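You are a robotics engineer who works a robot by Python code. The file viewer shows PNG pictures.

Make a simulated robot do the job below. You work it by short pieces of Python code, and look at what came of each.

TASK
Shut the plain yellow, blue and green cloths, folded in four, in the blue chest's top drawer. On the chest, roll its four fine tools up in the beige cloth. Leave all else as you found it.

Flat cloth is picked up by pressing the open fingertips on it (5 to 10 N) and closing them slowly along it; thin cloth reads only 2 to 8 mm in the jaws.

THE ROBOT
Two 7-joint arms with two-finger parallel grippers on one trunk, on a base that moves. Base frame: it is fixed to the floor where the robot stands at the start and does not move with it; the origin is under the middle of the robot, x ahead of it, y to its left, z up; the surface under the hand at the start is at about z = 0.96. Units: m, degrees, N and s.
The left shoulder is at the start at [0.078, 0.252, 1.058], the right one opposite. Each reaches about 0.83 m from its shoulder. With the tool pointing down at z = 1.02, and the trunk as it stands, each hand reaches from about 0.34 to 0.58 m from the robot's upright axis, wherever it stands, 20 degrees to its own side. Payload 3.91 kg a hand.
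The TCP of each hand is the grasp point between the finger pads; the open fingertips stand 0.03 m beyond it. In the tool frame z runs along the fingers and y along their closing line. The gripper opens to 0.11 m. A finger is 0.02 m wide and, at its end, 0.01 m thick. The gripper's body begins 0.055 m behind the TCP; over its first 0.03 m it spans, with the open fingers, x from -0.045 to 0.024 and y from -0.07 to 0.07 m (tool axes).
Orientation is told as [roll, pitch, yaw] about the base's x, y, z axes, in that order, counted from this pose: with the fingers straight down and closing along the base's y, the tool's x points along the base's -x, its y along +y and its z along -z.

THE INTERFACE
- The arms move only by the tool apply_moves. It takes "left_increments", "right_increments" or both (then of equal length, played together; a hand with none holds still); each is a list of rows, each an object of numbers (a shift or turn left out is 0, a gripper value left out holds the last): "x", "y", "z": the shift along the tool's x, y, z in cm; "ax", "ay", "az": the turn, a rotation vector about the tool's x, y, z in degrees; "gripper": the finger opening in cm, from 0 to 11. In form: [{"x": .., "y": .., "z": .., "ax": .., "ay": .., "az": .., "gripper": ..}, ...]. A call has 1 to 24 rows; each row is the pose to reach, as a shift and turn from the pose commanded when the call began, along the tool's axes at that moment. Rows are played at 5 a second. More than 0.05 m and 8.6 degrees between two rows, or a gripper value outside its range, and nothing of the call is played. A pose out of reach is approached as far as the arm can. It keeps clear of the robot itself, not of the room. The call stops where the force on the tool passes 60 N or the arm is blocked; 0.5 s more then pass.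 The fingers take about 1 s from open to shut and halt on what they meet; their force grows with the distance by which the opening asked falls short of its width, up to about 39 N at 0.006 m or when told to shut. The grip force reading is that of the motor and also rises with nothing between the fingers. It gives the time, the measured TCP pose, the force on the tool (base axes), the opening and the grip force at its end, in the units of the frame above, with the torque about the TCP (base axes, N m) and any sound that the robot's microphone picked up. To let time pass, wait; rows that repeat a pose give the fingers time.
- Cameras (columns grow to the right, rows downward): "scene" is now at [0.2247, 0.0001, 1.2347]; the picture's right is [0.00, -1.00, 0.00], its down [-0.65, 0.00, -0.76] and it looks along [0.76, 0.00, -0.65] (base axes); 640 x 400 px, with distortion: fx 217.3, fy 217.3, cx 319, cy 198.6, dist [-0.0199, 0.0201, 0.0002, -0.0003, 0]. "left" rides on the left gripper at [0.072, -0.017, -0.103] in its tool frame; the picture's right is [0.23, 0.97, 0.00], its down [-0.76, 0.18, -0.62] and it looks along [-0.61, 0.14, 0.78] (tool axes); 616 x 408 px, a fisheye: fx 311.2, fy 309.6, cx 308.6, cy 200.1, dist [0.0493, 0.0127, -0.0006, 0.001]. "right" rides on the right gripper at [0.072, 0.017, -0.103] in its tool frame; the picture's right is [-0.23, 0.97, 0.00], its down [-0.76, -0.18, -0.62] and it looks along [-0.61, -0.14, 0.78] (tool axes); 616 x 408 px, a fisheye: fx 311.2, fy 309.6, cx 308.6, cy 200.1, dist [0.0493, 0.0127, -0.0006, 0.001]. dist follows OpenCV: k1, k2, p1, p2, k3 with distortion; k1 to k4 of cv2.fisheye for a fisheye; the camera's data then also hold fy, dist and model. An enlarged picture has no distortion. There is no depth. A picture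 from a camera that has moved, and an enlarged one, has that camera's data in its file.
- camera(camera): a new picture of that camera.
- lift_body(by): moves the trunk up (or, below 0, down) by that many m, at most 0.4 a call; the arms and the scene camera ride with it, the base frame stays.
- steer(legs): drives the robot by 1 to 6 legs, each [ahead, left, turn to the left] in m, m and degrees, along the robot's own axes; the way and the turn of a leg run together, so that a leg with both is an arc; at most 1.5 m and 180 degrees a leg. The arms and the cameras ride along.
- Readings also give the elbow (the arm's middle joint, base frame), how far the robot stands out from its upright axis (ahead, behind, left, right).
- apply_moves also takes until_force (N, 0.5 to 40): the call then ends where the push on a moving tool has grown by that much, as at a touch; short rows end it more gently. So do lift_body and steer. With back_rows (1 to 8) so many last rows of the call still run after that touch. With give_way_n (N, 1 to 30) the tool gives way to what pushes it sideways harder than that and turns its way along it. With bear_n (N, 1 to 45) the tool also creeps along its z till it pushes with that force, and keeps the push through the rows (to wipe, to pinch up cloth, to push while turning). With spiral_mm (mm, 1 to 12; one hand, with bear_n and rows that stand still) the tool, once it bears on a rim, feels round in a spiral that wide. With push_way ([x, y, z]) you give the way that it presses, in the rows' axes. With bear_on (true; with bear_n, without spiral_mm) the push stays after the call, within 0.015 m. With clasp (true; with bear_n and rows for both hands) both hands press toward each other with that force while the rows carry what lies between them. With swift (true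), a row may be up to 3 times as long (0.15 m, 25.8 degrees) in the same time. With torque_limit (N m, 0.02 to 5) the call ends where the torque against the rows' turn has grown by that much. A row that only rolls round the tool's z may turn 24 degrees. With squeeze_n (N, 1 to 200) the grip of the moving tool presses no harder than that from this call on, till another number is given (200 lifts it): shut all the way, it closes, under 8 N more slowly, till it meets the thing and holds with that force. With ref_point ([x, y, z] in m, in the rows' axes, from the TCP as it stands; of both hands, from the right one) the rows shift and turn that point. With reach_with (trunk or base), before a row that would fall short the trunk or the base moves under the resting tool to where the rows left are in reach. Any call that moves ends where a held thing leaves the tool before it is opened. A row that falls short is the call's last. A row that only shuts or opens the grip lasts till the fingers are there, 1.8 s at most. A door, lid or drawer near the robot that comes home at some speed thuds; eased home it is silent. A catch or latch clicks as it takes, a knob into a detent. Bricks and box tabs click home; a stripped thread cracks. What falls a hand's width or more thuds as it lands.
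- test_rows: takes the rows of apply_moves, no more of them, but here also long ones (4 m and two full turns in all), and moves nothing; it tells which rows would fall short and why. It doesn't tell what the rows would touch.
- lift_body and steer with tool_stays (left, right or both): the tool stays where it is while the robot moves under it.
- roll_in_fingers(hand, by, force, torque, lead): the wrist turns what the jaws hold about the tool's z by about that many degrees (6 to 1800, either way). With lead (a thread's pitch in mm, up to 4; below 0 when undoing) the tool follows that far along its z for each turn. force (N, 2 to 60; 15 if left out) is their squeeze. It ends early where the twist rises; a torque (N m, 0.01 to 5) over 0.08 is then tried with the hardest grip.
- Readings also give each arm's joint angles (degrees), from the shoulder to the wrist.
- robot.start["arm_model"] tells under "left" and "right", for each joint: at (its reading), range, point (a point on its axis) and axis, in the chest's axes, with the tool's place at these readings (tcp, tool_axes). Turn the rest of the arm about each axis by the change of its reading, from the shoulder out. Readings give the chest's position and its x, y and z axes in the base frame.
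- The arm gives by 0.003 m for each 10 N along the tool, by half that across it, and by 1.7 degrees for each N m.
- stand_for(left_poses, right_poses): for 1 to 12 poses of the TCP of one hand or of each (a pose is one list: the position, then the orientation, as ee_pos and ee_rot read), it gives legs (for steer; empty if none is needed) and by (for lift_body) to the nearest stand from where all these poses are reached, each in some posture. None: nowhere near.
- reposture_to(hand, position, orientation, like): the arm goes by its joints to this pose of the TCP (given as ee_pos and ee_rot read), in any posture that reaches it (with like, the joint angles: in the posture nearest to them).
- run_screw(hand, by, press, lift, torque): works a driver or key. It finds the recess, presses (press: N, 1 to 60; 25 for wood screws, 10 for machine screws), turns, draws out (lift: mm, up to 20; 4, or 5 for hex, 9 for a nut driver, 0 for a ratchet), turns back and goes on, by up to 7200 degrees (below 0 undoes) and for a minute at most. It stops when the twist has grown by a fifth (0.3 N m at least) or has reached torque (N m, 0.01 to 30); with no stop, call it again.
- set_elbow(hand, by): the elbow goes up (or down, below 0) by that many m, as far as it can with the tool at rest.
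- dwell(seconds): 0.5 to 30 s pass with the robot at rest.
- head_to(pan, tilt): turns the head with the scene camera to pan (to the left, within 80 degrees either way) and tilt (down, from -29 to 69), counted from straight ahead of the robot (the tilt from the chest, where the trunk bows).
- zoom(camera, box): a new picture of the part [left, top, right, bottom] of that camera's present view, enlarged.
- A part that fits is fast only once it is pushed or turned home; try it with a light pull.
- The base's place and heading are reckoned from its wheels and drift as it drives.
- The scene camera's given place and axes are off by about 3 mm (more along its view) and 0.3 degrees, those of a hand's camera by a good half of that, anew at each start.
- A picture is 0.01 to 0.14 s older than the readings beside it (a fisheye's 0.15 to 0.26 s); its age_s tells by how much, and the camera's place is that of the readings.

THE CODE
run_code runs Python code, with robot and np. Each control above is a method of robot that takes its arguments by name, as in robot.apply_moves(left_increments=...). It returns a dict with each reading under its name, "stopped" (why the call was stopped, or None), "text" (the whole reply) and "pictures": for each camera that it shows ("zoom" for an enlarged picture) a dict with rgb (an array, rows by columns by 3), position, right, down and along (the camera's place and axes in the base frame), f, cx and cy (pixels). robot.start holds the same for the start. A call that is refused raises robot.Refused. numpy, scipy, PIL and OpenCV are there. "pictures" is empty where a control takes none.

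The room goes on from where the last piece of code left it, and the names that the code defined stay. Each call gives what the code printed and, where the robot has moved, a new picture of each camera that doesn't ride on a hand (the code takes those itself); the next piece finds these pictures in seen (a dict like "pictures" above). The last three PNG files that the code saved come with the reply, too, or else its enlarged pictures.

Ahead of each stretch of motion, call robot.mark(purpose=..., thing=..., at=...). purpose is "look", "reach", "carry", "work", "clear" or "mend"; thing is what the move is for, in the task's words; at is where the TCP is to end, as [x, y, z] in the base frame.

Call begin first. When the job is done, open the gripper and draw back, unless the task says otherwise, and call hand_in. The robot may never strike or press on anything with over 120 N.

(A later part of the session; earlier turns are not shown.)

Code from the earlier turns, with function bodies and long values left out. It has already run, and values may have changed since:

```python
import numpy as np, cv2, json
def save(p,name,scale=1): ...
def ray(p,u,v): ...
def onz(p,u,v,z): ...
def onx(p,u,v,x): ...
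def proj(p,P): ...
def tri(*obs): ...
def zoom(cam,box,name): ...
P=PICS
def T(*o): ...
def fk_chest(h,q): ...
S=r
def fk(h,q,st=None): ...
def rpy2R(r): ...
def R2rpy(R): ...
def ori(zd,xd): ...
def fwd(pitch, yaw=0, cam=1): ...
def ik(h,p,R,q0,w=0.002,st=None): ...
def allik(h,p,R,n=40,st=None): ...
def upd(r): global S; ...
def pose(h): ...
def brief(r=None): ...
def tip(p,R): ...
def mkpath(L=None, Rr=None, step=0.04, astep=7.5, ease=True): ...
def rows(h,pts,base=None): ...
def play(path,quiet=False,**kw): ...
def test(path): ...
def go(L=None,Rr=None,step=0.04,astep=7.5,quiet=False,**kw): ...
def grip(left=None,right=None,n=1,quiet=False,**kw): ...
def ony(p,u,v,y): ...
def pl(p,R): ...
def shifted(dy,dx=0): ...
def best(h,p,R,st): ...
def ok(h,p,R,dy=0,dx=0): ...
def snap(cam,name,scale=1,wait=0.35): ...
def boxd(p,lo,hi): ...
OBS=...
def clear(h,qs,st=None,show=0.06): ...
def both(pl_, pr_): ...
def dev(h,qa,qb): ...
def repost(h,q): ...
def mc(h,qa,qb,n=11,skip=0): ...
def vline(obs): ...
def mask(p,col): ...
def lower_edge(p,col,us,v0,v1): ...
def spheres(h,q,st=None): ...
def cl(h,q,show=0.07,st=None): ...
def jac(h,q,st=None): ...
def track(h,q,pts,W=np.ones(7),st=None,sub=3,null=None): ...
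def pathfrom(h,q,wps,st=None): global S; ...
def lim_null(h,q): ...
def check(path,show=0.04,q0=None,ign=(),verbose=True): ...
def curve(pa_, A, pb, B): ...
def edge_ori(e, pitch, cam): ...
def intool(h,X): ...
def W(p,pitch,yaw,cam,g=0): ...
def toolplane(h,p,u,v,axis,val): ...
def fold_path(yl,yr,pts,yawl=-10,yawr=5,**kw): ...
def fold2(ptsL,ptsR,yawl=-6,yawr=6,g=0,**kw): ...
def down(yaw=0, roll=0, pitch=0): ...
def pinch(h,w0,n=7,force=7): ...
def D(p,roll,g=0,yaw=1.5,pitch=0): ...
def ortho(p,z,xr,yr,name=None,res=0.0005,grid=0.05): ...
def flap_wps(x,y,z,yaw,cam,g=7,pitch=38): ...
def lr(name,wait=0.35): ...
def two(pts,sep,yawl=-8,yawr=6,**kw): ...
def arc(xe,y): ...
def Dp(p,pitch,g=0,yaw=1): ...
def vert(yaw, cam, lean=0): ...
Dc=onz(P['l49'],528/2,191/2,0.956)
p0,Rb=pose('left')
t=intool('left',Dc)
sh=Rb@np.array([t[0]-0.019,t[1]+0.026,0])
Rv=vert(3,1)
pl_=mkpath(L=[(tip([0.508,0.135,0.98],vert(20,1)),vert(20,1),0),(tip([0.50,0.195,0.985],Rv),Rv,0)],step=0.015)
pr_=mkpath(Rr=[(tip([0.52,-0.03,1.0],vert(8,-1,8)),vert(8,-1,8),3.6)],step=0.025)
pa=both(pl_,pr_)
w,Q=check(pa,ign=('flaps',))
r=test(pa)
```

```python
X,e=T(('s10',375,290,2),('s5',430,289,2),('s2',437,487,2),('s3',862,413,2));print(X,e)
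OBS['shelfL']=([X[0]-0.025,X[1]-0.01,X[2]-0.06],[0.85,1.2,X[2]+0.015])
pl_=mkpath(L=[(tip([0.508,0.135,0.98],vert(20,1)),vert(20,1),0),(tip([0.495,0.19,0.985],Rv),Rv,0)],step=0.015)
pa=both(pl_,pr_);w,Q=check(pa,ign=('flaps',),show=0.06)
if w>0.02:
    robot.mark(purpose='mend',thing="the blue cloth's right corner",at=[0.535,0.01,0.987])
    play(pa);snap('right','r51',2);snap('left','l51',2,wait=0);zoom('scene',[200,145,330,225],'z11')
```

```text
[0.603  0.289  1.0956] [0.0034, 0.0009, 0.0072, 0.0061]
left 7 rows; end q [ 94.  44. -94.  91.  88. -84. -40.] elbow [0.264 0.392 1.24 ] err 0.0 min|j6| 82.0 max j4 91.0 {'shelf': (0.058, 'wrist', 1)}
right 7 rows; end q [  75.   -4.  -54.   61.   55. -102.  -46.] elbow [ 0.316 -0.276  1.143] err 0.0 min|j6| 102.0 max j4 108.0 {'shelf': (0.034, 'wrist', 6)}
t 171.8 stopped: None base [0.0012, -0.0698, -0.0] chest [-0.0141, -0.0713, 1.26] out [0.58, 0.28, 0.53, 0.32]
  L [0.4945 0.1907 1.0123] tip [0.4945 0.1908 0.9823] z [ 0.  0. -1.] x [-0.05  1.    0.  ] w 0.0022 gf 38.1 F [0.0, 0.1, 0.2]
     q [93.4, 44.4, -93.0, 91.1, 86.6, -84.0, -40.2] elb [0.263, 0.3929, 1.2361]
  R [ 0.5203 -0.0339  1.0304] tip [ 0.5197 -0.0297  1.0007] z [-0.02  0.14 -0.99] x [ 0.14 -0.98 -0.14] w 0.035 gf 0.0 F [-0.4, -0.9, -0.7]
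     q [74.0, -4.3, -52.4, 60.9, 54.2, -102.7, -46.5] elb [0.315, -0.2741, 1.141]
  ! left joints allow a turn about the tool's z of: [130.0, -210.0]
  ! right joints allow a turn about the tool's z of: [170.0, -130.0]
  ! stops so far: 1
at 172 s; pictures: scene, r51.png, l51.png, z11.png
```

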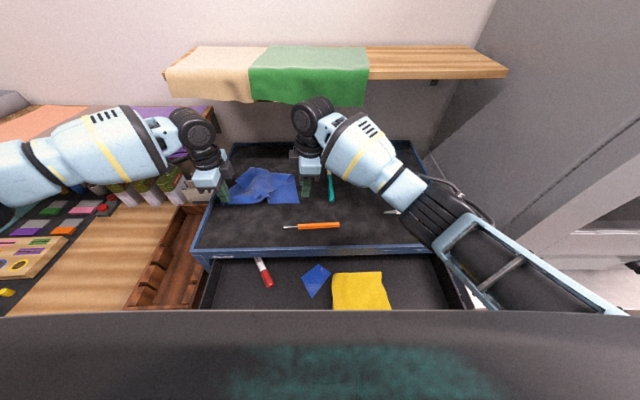

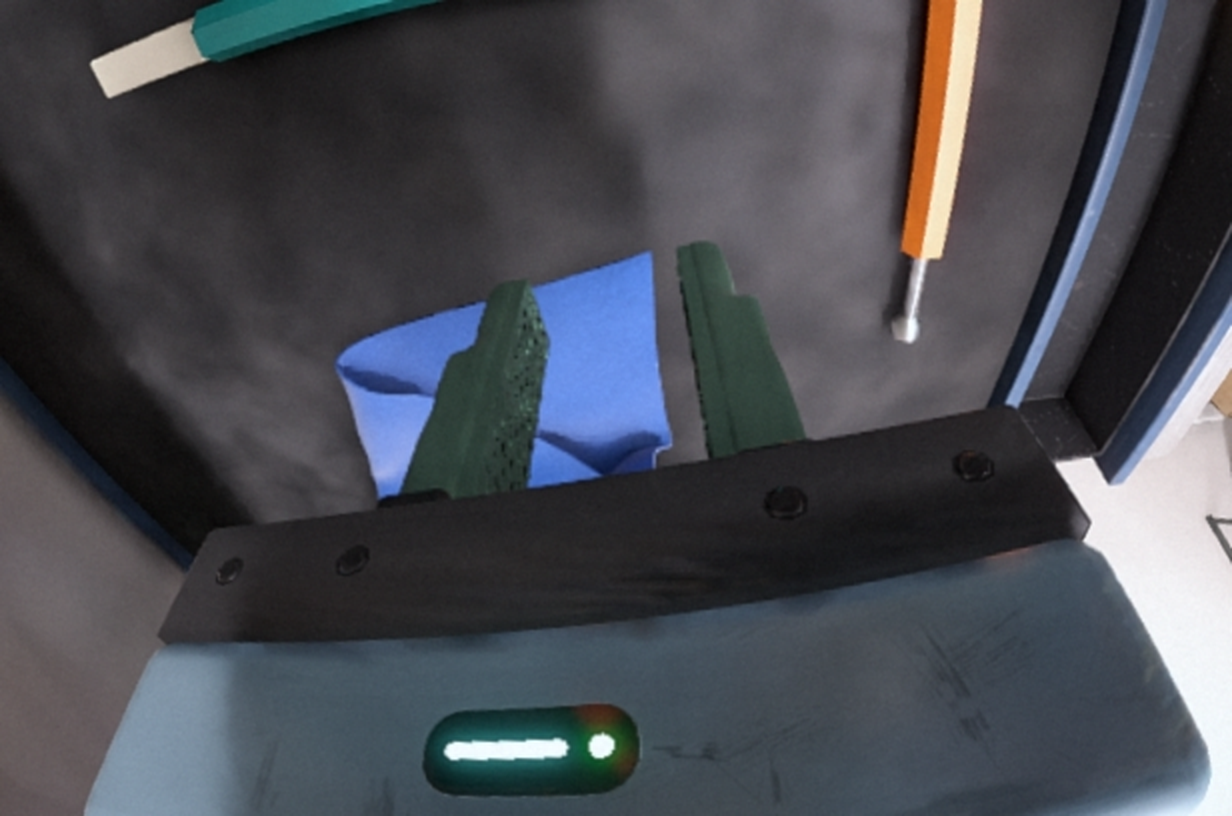

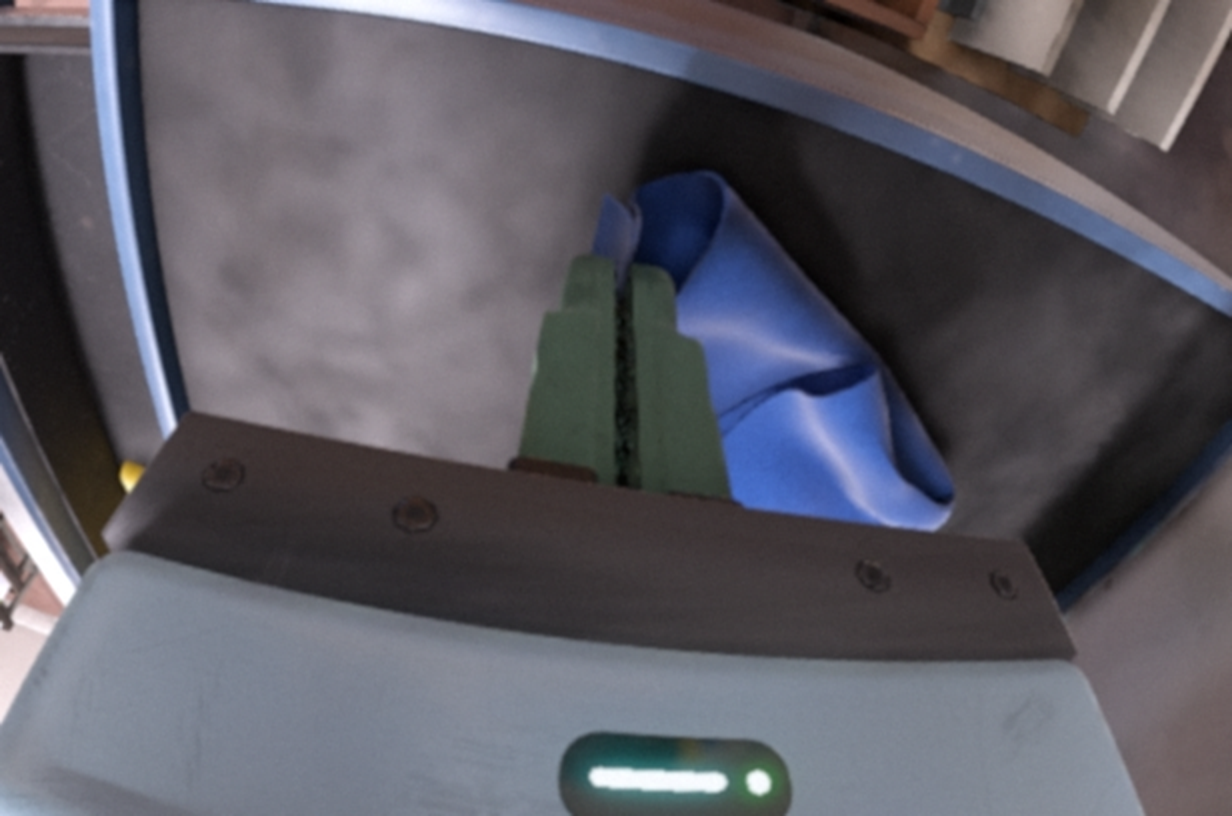

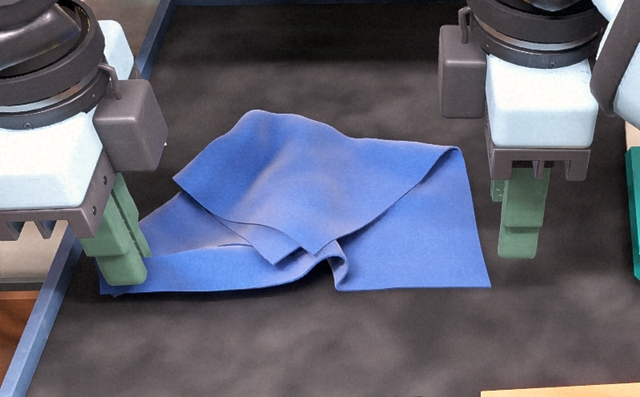

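```python
Cc=onz(P['r51'],651/2,252/2,0.957);print(Cc,onz(P['r51'],666/2,430/2,0.957),onz(P['r51'],400/2,325/2,0.957),onz(P['z11'],491,288,0.958))
Rw=vert(4,-1);c=Cc+[0.026,0.020,0]
pa=mkpath(Rr=[(tip([c[0],c[1],0.970],Rw),Rw,3.6)],step=0.02);w,Q=check(pa,ign=('flaps',));r=test(pa)
assert 'every row' in r['text'] and w>0.01
play(pa,quiet=True)
go(Rr=[(tip([c[0],c[1],0.948],Rw),Rw,3.6)],step=0.008,until_force=3,quiet=True)
pinch('right',3.6,n=5,force=7)
snap('right','r52',2)
```

```text
[ 0.5087 -0.0139  0.957 ] [0.5068 0.0724 0.957 ] [0.597 0.005 0.957] [ 0.5083 -0.014   0.958 ]
right 4 rows; end q [ 80. -17. -58.  36.  50. -96. -48.] elbow [ 0.306 -0.2    1.176] err 0.0 min|j6| 96.0 max j4 58.0 {'shelf': (0.035, 'wrist', 0)}
4 rows: every row is in reach
ENDED EARLY stopped in row 3 (right hand): the force on the tool changed by as much as was asked; the commanded pose now lies on the row's line, as far along as the tool got 0.012400492735407711
t 176.9 stopped: None base [0.0012, -0.0698, -0.0] chest [-0.015, -0.0713, 1.2602] out [0.59, 0.28, 0.53, 0.32]
  L [0.494  0.1908 1.0125] tip [0.4941 0.1908 0.9825] z [ 0.  0. -1.] x [-0.05  1.    0.  ] w 0.0022 gf 38.6 F [-0.1, 0.0, 0.0]
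     q [93.3, 44.5, -93.0, 91.0, 86.7, -83.9, -40.2] elb [0.263, 0.3929, 1.2361]
  R [0.5347 0.0064 0.99  ] tip [0.5348 0.0064 0.96  ] z [ 0. -0. -1.] x [ 0.07 -1.    0.  ] w 0.0022 gf 39.1 F [-0.3, -0.5, 8.2]
     q [78.9, -17.9, -57.3, 34.9, 48.0, -95.0, -48.5] elb [0.3028, -0.197, 1.173]
  ! right joints allow a turn about the tool's z of: [0.0, -120.0]
  ! stops so far: 1
at 177 s; pictures: scene, r52.png
```

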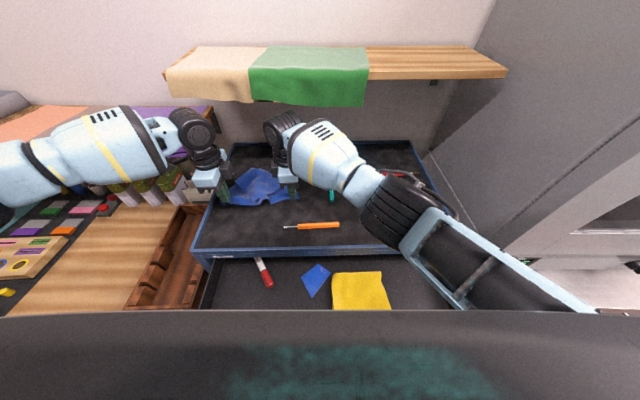

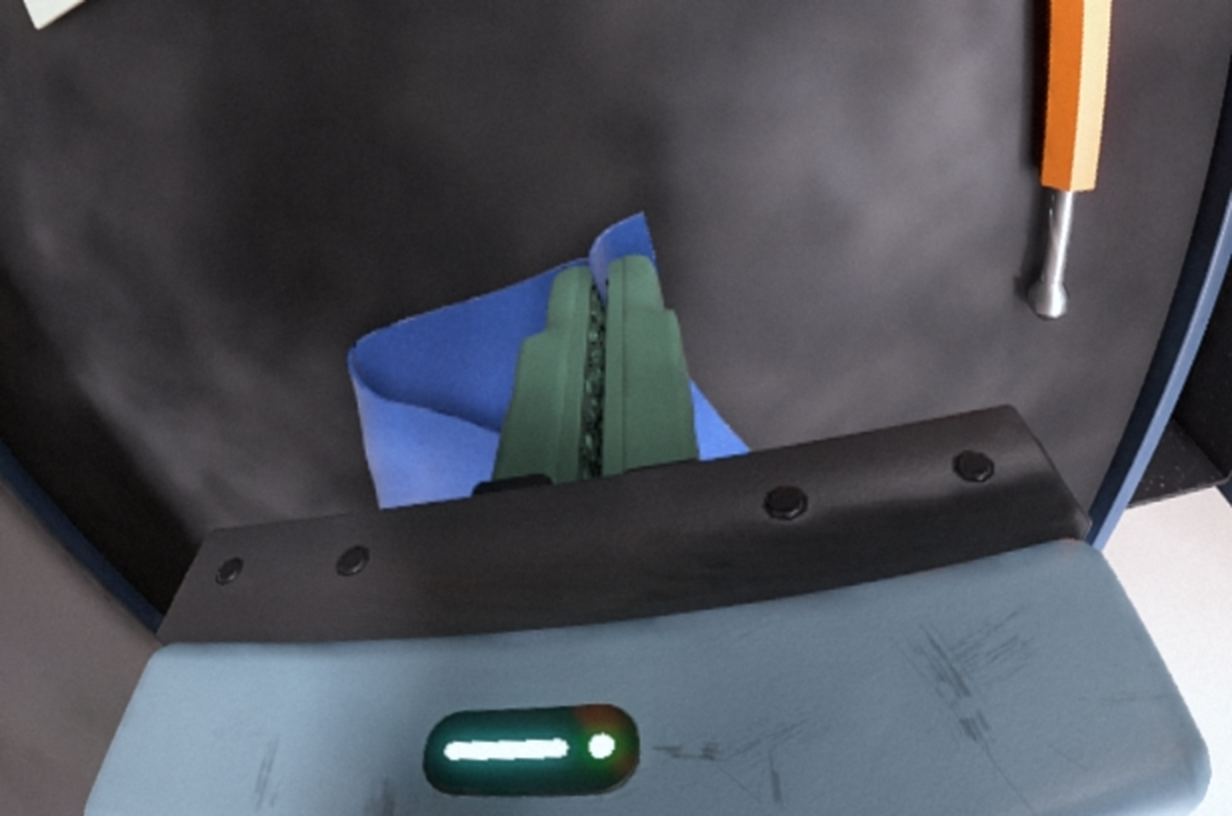

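```python
print(OBS)
brief(S) if 'S' in globals() else None
```

```text
{'oven': ([0.345, -1.2, 0.75], [0.9, -0.505, 1.66]), 'shelf': ([0.595, -0.48, 1.26], [0.85, 0.27, 1.29]), 'flaps': ([0.58, -0.47, 1.215], [0.61, 0.26, 1.29]), 'chest': ([0.35, -0.435, 0], [0.82, 0.25, 0.97]), 'drawer': ([0.128, -0.41, 0.84], [0.36, 0.22, 0.935]), 'counter': ([0.26, -2, 0], [0.9, -0.49, 0.8]), 'bench': ([0.25, 0.26, 0], [0.9, 1.5, 0.78]), 'shelfL': ([np.float64(0.5780371667867779), np.float64(0.27902718655334957), np.float64(1.0356307771970048)], [0.85, 1.2, np.float64(1.1106307771970048)]), 'torso': ([-0.15, -0.24, 0.9], [0.12, 0.1, 1.34]), 'head': ([-0.08, -0.16, 1.35], [0.13, 0.02, 1.55])}
t 176.9 stopped: None base [0.0012, -0.0698, -0.0] chest [-0.015, -0.0713, 1.2602] out [0.59, 0.28, 0.53, 0.32]
  L [0.494  0.1908 1.0125] tip [0.4941 0.1908 0.9825] z [ 0.  0. -1.] x [-0.05  1.    0.  ] w 0.0022 gf 38.6 F [-0.1, 0.0, 0.0]
     q [93.3, 44.5, -93.0, 91.0, 86.7, -83.9, -40.2] elb [0.263, 0.3929, 1.2361]
  R [0.5347 0.0064 0.99  ] tip [0.5348 0.0064 0.96  ] z [ 0. -0. -1.] x [ 0.07 -1.    0.  ] w 0.0022 gf 39.1 F [-0.3, -0.5, 8.2]
     q [78.9, -17.9, -57.3, 34.9, 48.0, -95.0, -48.5] elb [0.3028, -0.197, 1.173]
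  ! right joints allow a turn about the tool's z of: [0.0, -120.0]
  ! stops so far: 1
at 177 s; pictures: none, as the robot has not moved
```

```python
p=snap('scene','s0',2)
lr('a0')
```

```text
at 177 s; pictures: s0.png, lra0.png
```

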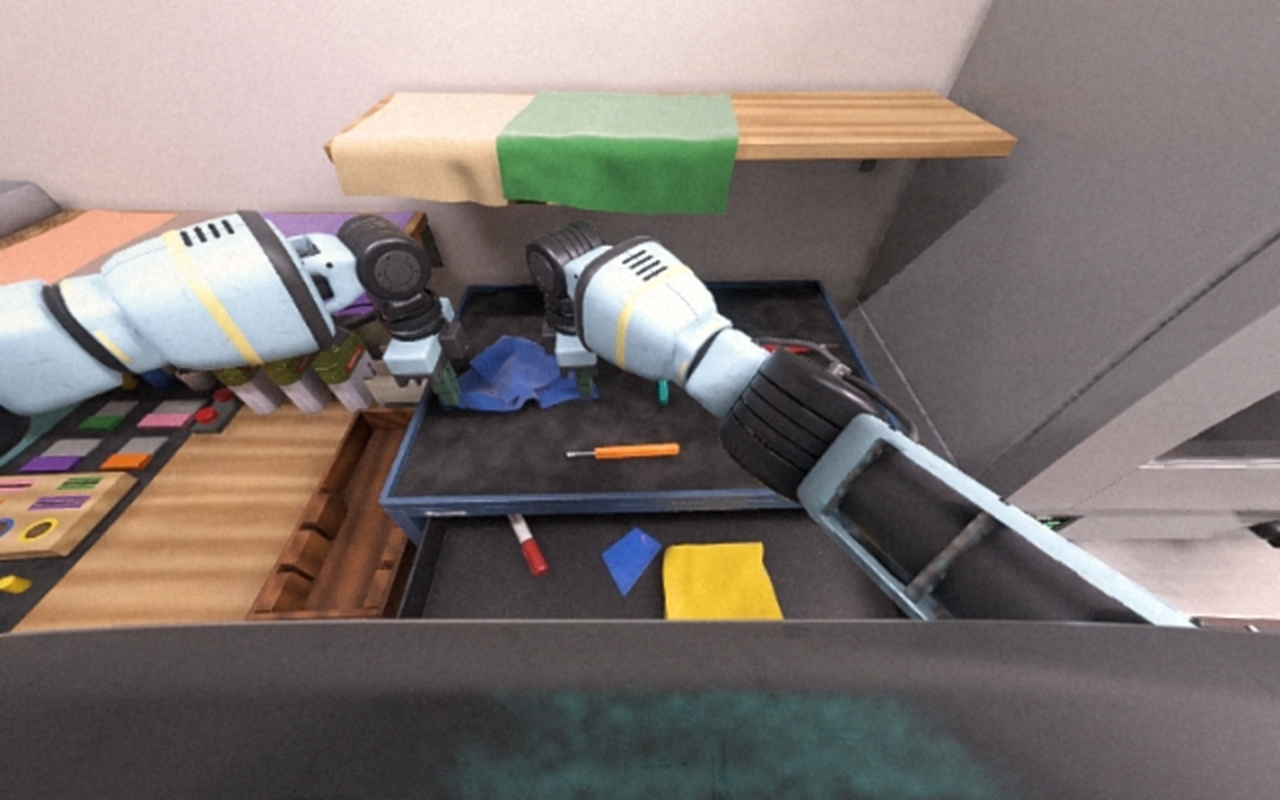

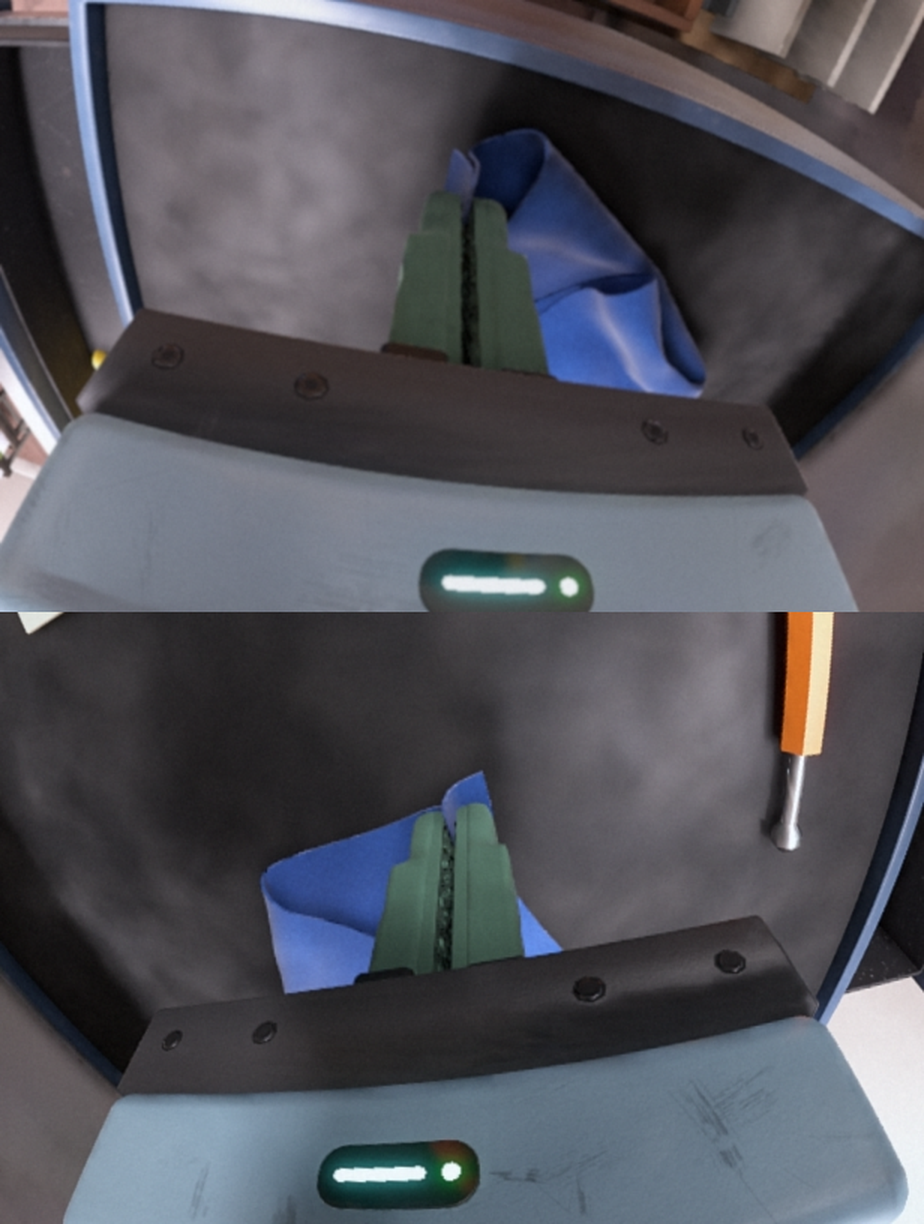

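```python
pathA=mkpath([W([0.492,0.185,1.01],-84,1,1),W([0.482,0.170,1.07],-62,-4,1),W([0.472,0.161,1.15],-40,-8,1),W([0.468,0.159,1.232],-25,-9,1)],
             [W([0.522,-0.010,1.00],-84,4,-1),W([0.492,-0.037,1.07],-62,5,-1),W([0.473,-0.049,1.15],-40,6,-1),W([0.468,-0.051,1.232],-25,6,-1)],step=0.025,astep=6)
print(check(pathA)); test(pathA)
for (a,Ra,_),(b,Rb,_) in zip(pathA['left'],pathA['right']):
    print(round(np.linalg.norm((a+0.03*Ra[:,2])-(b+0.03*Rb[:,2])),3),end=' ')
```

```text
left 14 rows; end q [105.  67. -83. 140.  42. -71. -17.] elbow [0.161 0.475 1.282] err 0.0 min|j6| 71.0 max j4 140.0 {}
right 14 rows; end q [  87.    9.  -68.  120.   20. -110.  -16.] elbow [ 0.334 -0.35   1.208] err 0.0 min|j6| 98.0 max j4 120.0 {'flaps': (0.012, 'wrist', 0)}
(0.012, {'left': array([105.331 ,  66.9528, -82.7109, 140.2886,  42.3824, -70.94  ,
       -17.3446]), 'right': array([  87.2447,    9.3795,  -68.3894,  120.234 ,   20.3827, -110.473 ,
        -15.8418])})
14 rows: every row is in reach
0.192 0.196 0.199 0.202 0.205 0.207 0.208 0.209 0.21 0.21 0.21 0.21 0.21 0.21
at 177 s; pictures: scene
```

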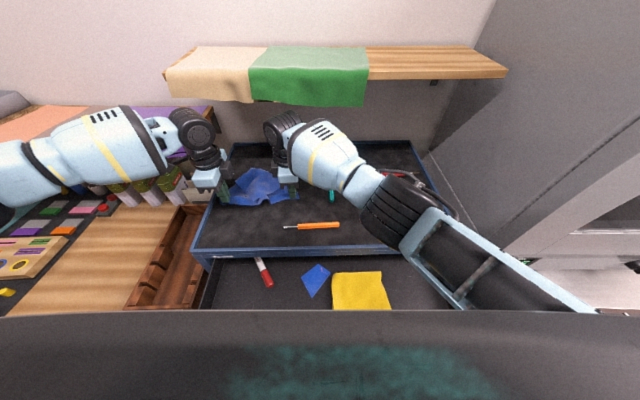

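```python
robot.mark(purpose='mend',thing='blue cloth',at=list(pathA['left'][-1][0]))
play(pathA)
snap('scene','s1',2); lr('a1')
```

```text
t 180.1 stopped: None base [0.0012, -0.0698, -0.0] chest [-0.0149, -0.0711, 1.2607] out [0.47, 0.28, 0.61, 0.36]
  L [0.441  0.1636 1.2443] tip [0.4678 0.1593 1.2316] z [ 0.89 -0.14 -0.42] x [ 0.16  0.99 -0.  ] w 0.0022 gf 38.7 F [0.2, -2.7, 1.1]
     q [103.5, 66.9, -80.9, 140.3, 42.5, -71.3, -17.8] elb [0.1611, 0.4749, 1.279]
  R [ 0.4422 -0.055   1.2413] tip [ 0.4691 -0.0521  1.2284] z [ 0.9   0.1  -0.43] x [ 0.1  -0.99 -0.  ] w 0.0025 gf 39.3 F [1.2, -1.8, -2.7]
     q [88.2, 10.3, -69.8, 120.3, 21.9, -109.6, -14.0] elb [0.3349, -0.3549, 1.2141]
  ! left joints allow a turn about the tool's z of: [180.0, -280.0]
  ! right joints allow a turn about the tool's z of: [140.0, -210.0]
  ! stops so far: 1
at 182 s; pictures: scene, s1.png, lra1.png
```

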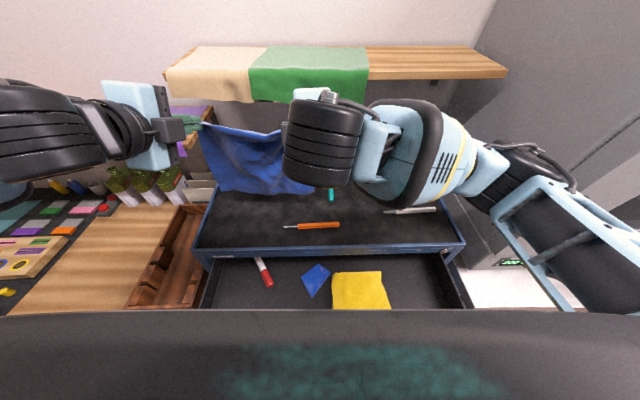

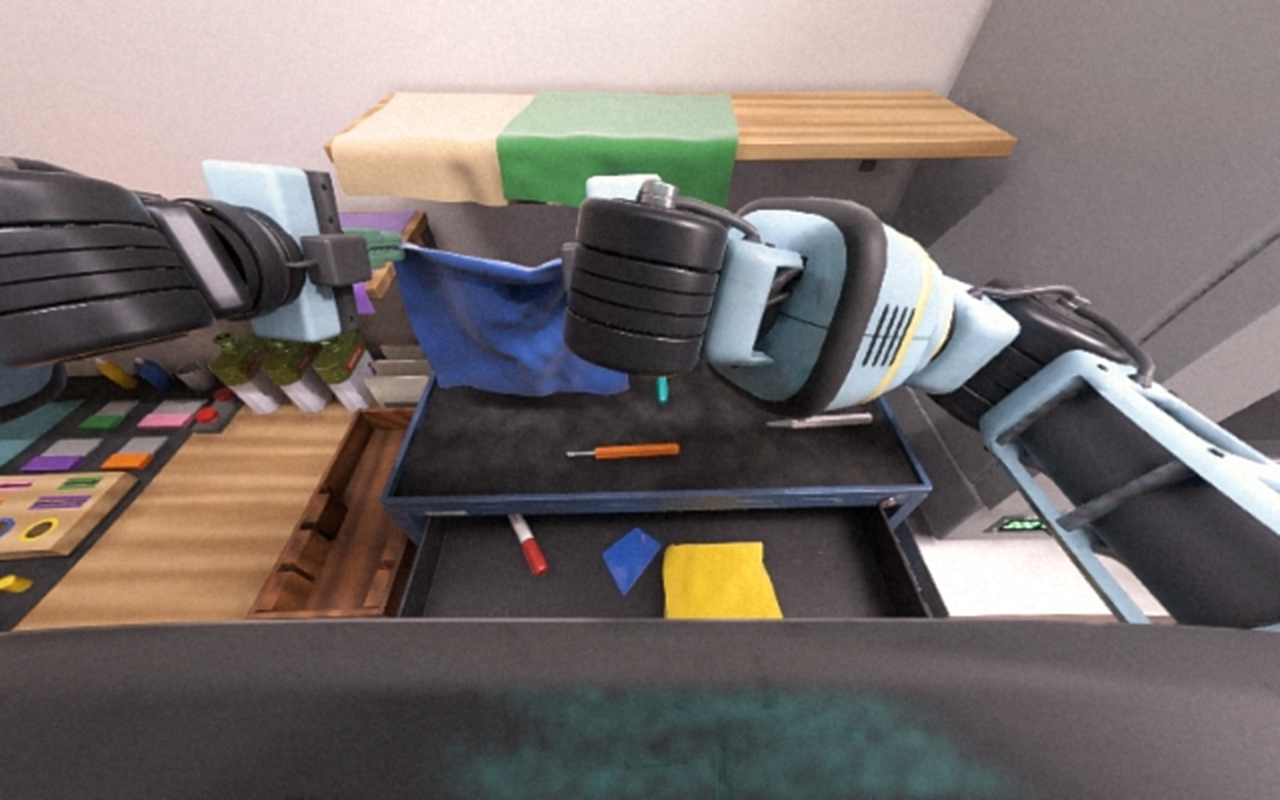

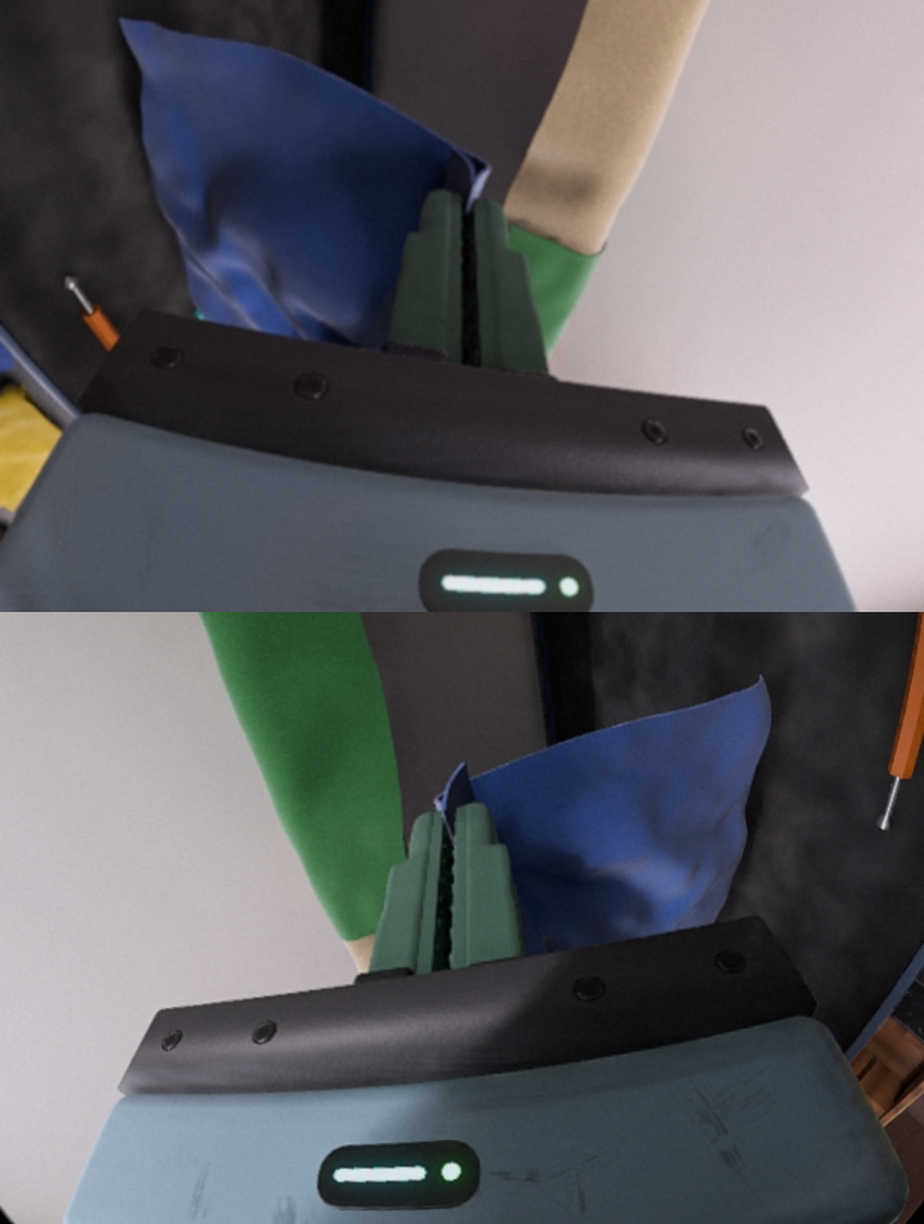

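```python
zoom('left',[250,60,370,160],'zl'); zoom('right',[250,70,370,170],'zr'); zoom('scene',[180,100,330,210],'zs')
print(list(P.keys())[-8:])
print('BL',T(('s1',440,386,2),('la1',121,20,1.5)))
print('BR',T(('s1',628,386,2),('ra1',762,678-612,1.5)))
```

```text
['r52', 'la0', 'ra0', 'la1', 'ra1', 'zl', 'zr', 'zs']
BL (array([0.4795, 0.191 , 1.0269]), [0.0037, 0.0037])
BR (array([ 0.501 , -0.0541,  1.0128]), [0.0031, 0.0031])
at 182 s; pictures: zl.png, zr.png, zs.png
```

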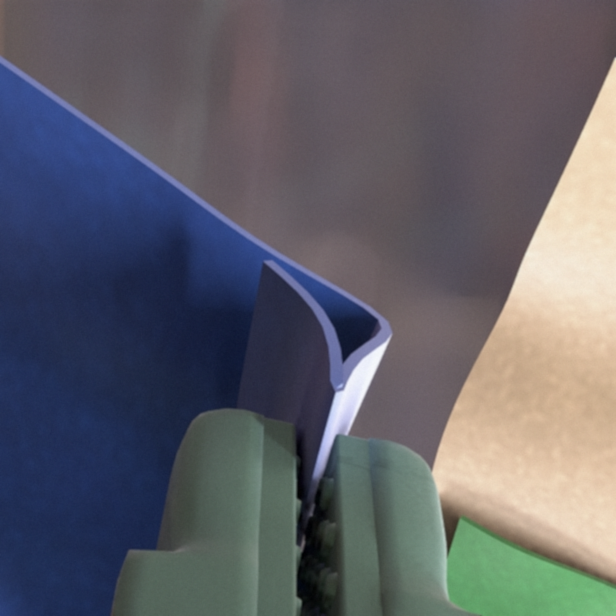

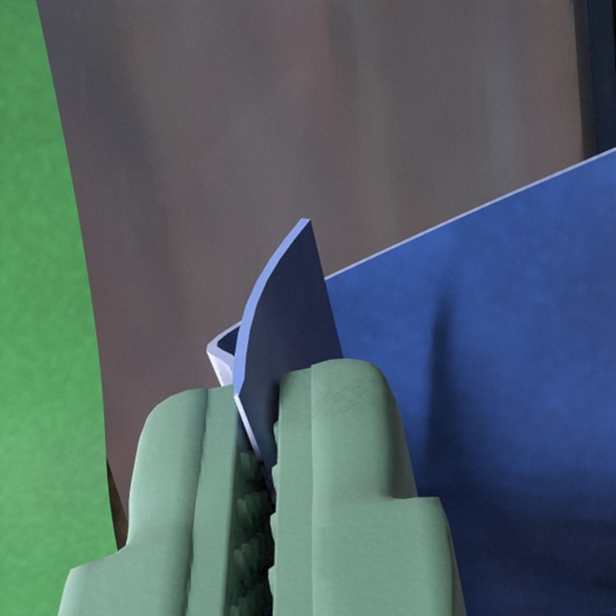

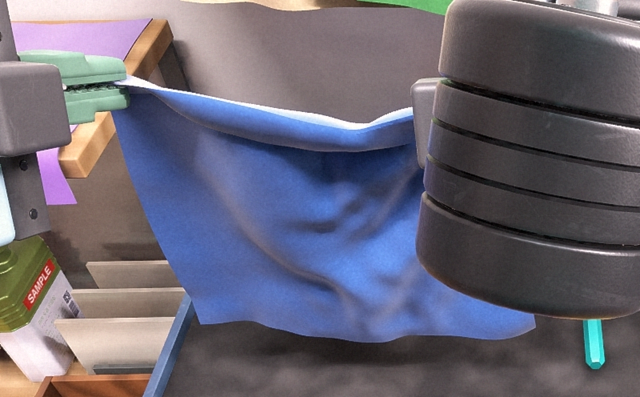

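```python
for nm,h,pts in (('zl','left',[(268,263),(318,310),(338,388),(388,330),(268,255),(5,62)]),('zr','right',[(306,220),(250,300),(236,395),(210,350),(328,278),(612,150)])):
    for u,v in pts:
        print(nm,(u,v),np.round(toolplane(h,P[nm],u,v,0,0.02),4))
# bottom edge
sp=P['s1']
le=lower_edge(sp,'blue',range(222,312,10),170,205);print(le)
print('mid', [np.round(onx(sp,u,v,0.49),3) for u,v in le])
```

```text
zl (268, 263) [ 0.02   -0.0088  0.0419]
zl (318, 310) [ 0.02   -0.0038  0.0327]
zl (338, 388) [ 0.02   -0.0022  0.0162]
zl (388, 330) [0.02   0.0029 0.0317]
zl (268, 255) [ 0.02   -0.0089  0.0441]
zl (5, 62) [ 0.02   -0.042   0.0881]
zr (306, 220) [0.02   0.0061 0.042 ]
zr (250, 300) [0.02   0.0009 0.0254]
zr (236, 395) [0.02   0.0002 0.007 ]
zr (210, 350) [ 0.02   -0.0024  0.0167]
zr (328, 278) [0.02   0.0081 0.0264]
zr (612, 150) [0.02   0.0359 0.0417]
[(222, np.float64(192.5)), (232, np.float64(190.5)), (242, np.float64(192.5)), (252, np.float64(194.5)), (262, np.float64(183.5)), (272, np.float64(194.5)), (282, np.float64(193.5)), (292, np.float64(195.5)), (302, np.float64(196.5))]
mid [array([0.49 , 0.188, 1.022]), array([0.49 , 0.159, 1.029]), array([0.49 , 0.135, 1.022]), array([0.49 , 0.11 , 1.014]), array([0.49 , 0.075, 1.055]), array([0.49 , 0.056, 1.014]), array([0.49 , 0.028, 1.018]), array([0.49 , 0.002, 1.01 ]), array([ 0.49 , -0.024,  1.006])]
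at 182 s; pictures: none, as the robot has not moved
```

```python
pathB=two([(0.456,-0.052,1.205,-28),(0.455,-0.052,1.174,-32),(0.485,-0.052,1.137,-37),(0.518,-0.052,1.095,-43)],0.212,yawl=-9,yawr=6,step=0.018)
c,q=check(pathB); test(pathB)
if c>0.015:
    robot.mark(purpose='work',thing='blue cloth',at=list(pathB['left'][-1][0]))
    play(pathB)
    snap('scene','s2',2); lr('a2')
```

```text
left 10 rows; end q [ 95.  59. -89. 124.  46. -65. -24.] elbow [0.202 0.451 1.249] err 0.0027 min|j6| 65.0 max j4 142.0 {}
right 10 rows; end q [ 80.  12. -74. 106.  30. -96. -16.] elbow [ 0.324 -0.366  1.168] err 0.0 min|j6| 96.0 max j4 122.0 {}
10 rows: every row is in reach
t 184.4 stopped: None base [0.0012, -0.0698, -0.0] chest [-0.0141, -0.071, 1.2603] out [0.53, 0.28, 0.59, 0.35]
  L [0.4965 0.1636 1.1151] tip [0.5182 0.1602 1.0946] z [ 0.72 -0.11 -0.68] x [0.16 0.99 0.  ] w 0.0022 gf 38.2 F [-0.2, -2.0, 1.6]
     q [95.2, 59.1, -89.4, 124.1, 46.2, -65.4, -24.4] elb [0.2019, 0.451, 1.2491]
  R [ 0.497  -0.0543  1.1158] tip [ 0.5189 -0.0519  1.0954] z [ 0.73  0.08 -0.68] x [ 0.11 -0.99 -0.  ] w 0.0022 gf 39.5 F [0.8, -1.9, -1.8]
     q [78.2, 11.7, -71.4, 105.8, 27.5, -96.8, -18.7] elb [0.321, -0.3631, 1.1549]
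  ! left joints allow a turn about the tool's z of: [180.0, -280.0]
  ! right joints allow a turn about the tool's z of: [150.0, -200.0]
  ! stops so far: 1
at 185 s; pictures: scene, s2.png, lra2.png
```

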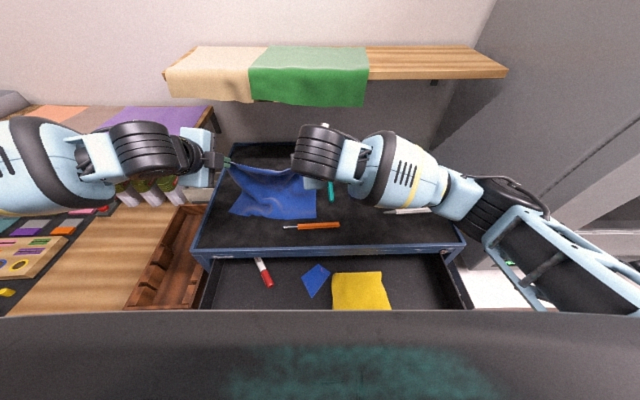

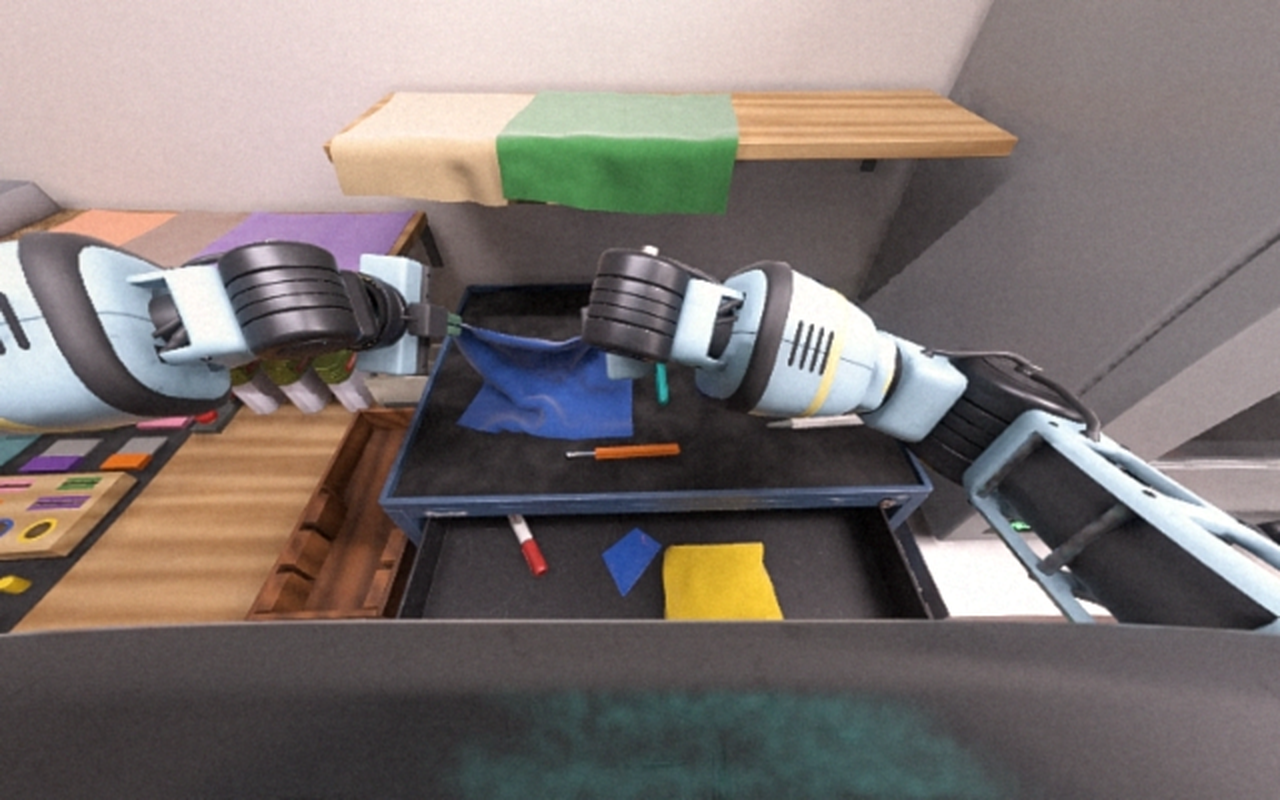

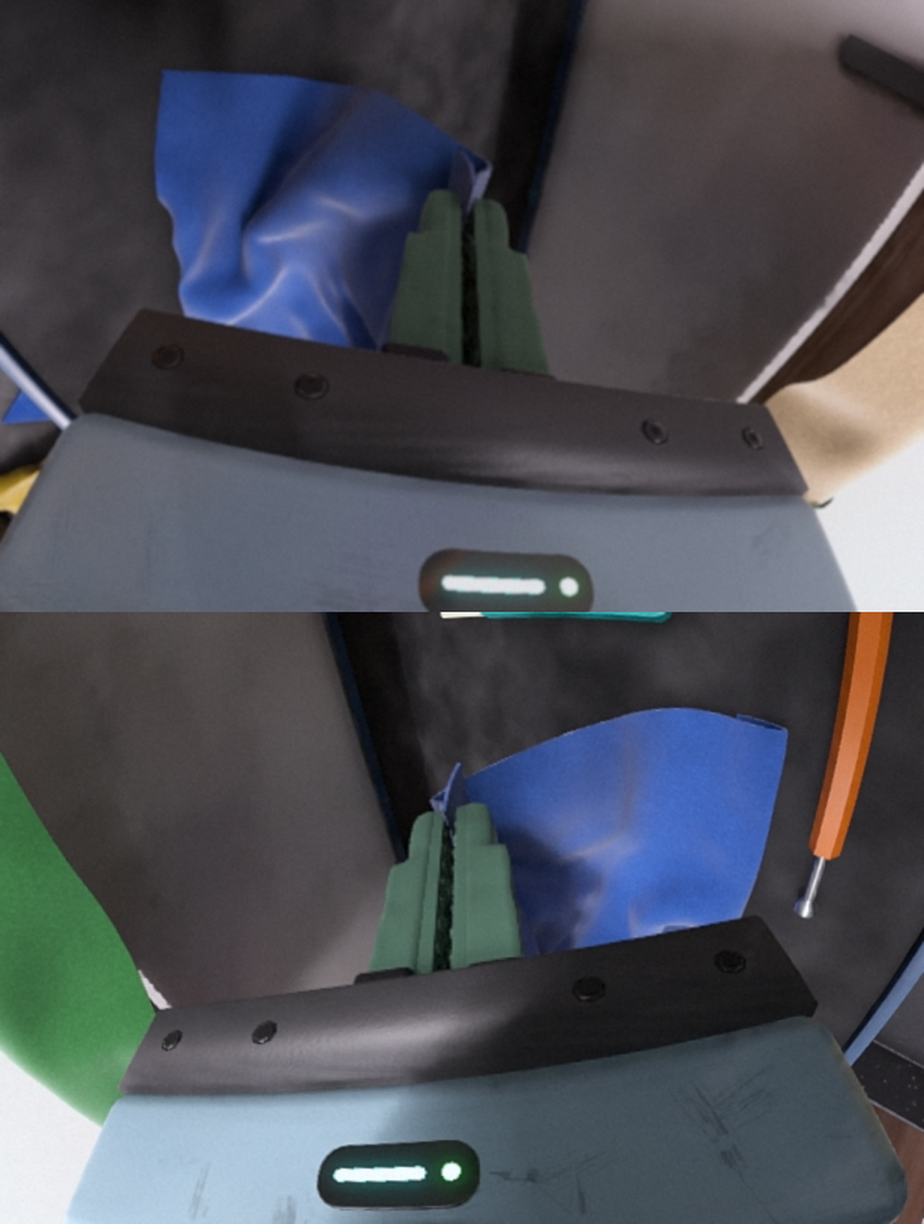

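```python
zoom('right',[440,30,560,130],'zr'); zoom('scene',[220,160,330,230],'zs'); zoom('left',[80,20,300,240],'zl')
print('L',onz(P['la2'],163/1.5,70/1.5,0.957),'R',onz(P['ra2'],787/1.5,(730-612)/1.5,0.957),onz(P['ra2'],737/1.5,(716-612)/1.5,0.957))
print('scene',onz(P['s2'],457/2,424/2,0.958),onz(P['s2'],633/2,435/2,0.958))
```

```text
L [0.4689 0.1886 0.957 ] R [ 0.4547 -0.0585  0.957 ] [ 0.4786 -0.0586  0.957 ]
scene [0.475  0.1858 0.958 ] [ 0.4561 -0.0635  0.958 ]
at 185 s; pictures: zr.png, zs.png, zl.png
```

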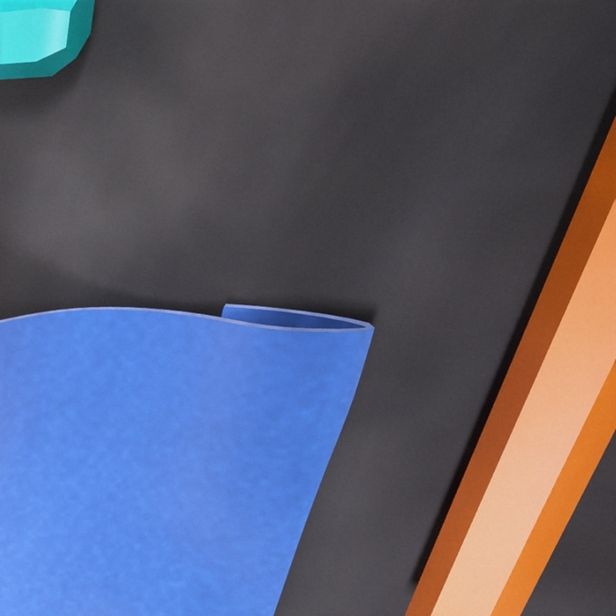

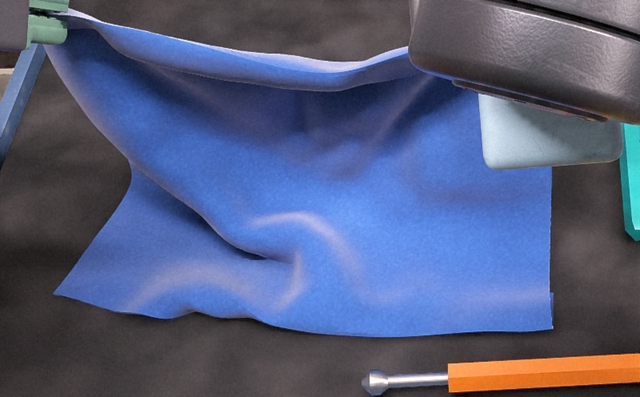

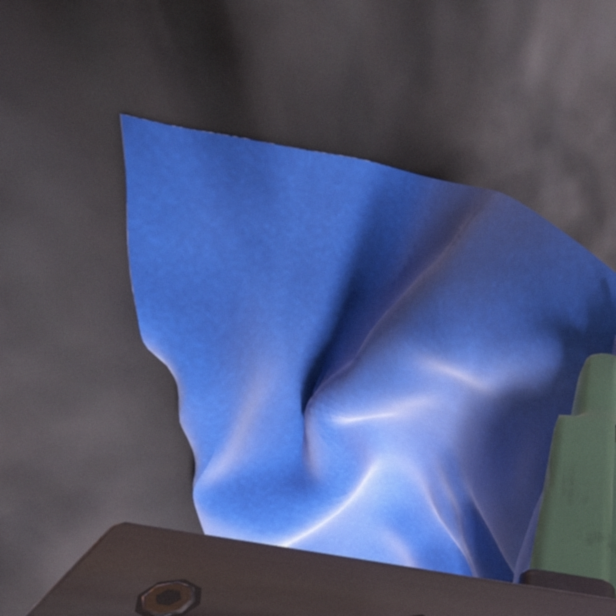

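```python
pathC=mkpath([W([0.505,0.160,1.13],-38,-9,1),W([0.492,0.160,1.166],-34,-9,1)],[W([0.505,-0.053,1.135],-38,6,-1),W([0.492,-0.053,1.178],-34,6,-1)],step=0.016)
c,q=check(pathC)
robot.mark(purpose='mend',thing='blue cloth',at=list(pathC['left'][-1][0]))
play(pathC)
snap('scene','s3',2); lr('a3'); zoom('scene',[210,130,340,230],'zs')
```

```text
left 7 rows; end q [100.  64. -85. 134.  44. -69. -21.] elbow [0.179 0.466 1.265] err 0.0 min|j6| 66.0 max j4 134.0 {}
right 7 rows; end q [  84.   11.  -70.  114.   26. -105.  -16.] elbow [ 0.331 -0.36   1.191] err 0.0 min|j6| 98.0 max j4 114.0 {}
t 186.3 stopped: None base [0.0012, -0.0698, -0.0] chest [-0.0132, -0.0711, 1.2596] out [0.5, 0.28, 0.6, 0.36]
  L [0.4679 0.1643 1.1832] tip [0.4926 0.1604 1.1666] z [ 0.82 -0.13 -0.55] x [0.16 0.99 0.  ] w 0.0022 gf 38.2 F [0.3, -2.1, 1.2]
     q [101.0, 63.9, -86.6, 133.8, 43.6, -68.5, -20.1] elb [0.1801, 0.4669, 1.2669]
  R [ 0.4672 -0.0545  1.1955] tip [ 0.4919 -0.052   1.1787] z [ 0.82  0.08 -0.56] x [ 0.1  -0.99  0.  ] w 0.0025 gf 38.7 F [0.7, -1.6, -2.3]
     q [85.0, 10.9, -69.6, 114.4, 26.3, -105.4, -15.9] elb [0.3329, -0.358, 1.1921]
  ! left joints allow a turn about the tool's z of: [180.0, -280.0]
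  ! right joints allow a turn about the tool's z of: [140.0, -200.0]
  ! stops so far: 1
at 187 s; pictures: scene, s3.png, lra3.png, zs.png
```

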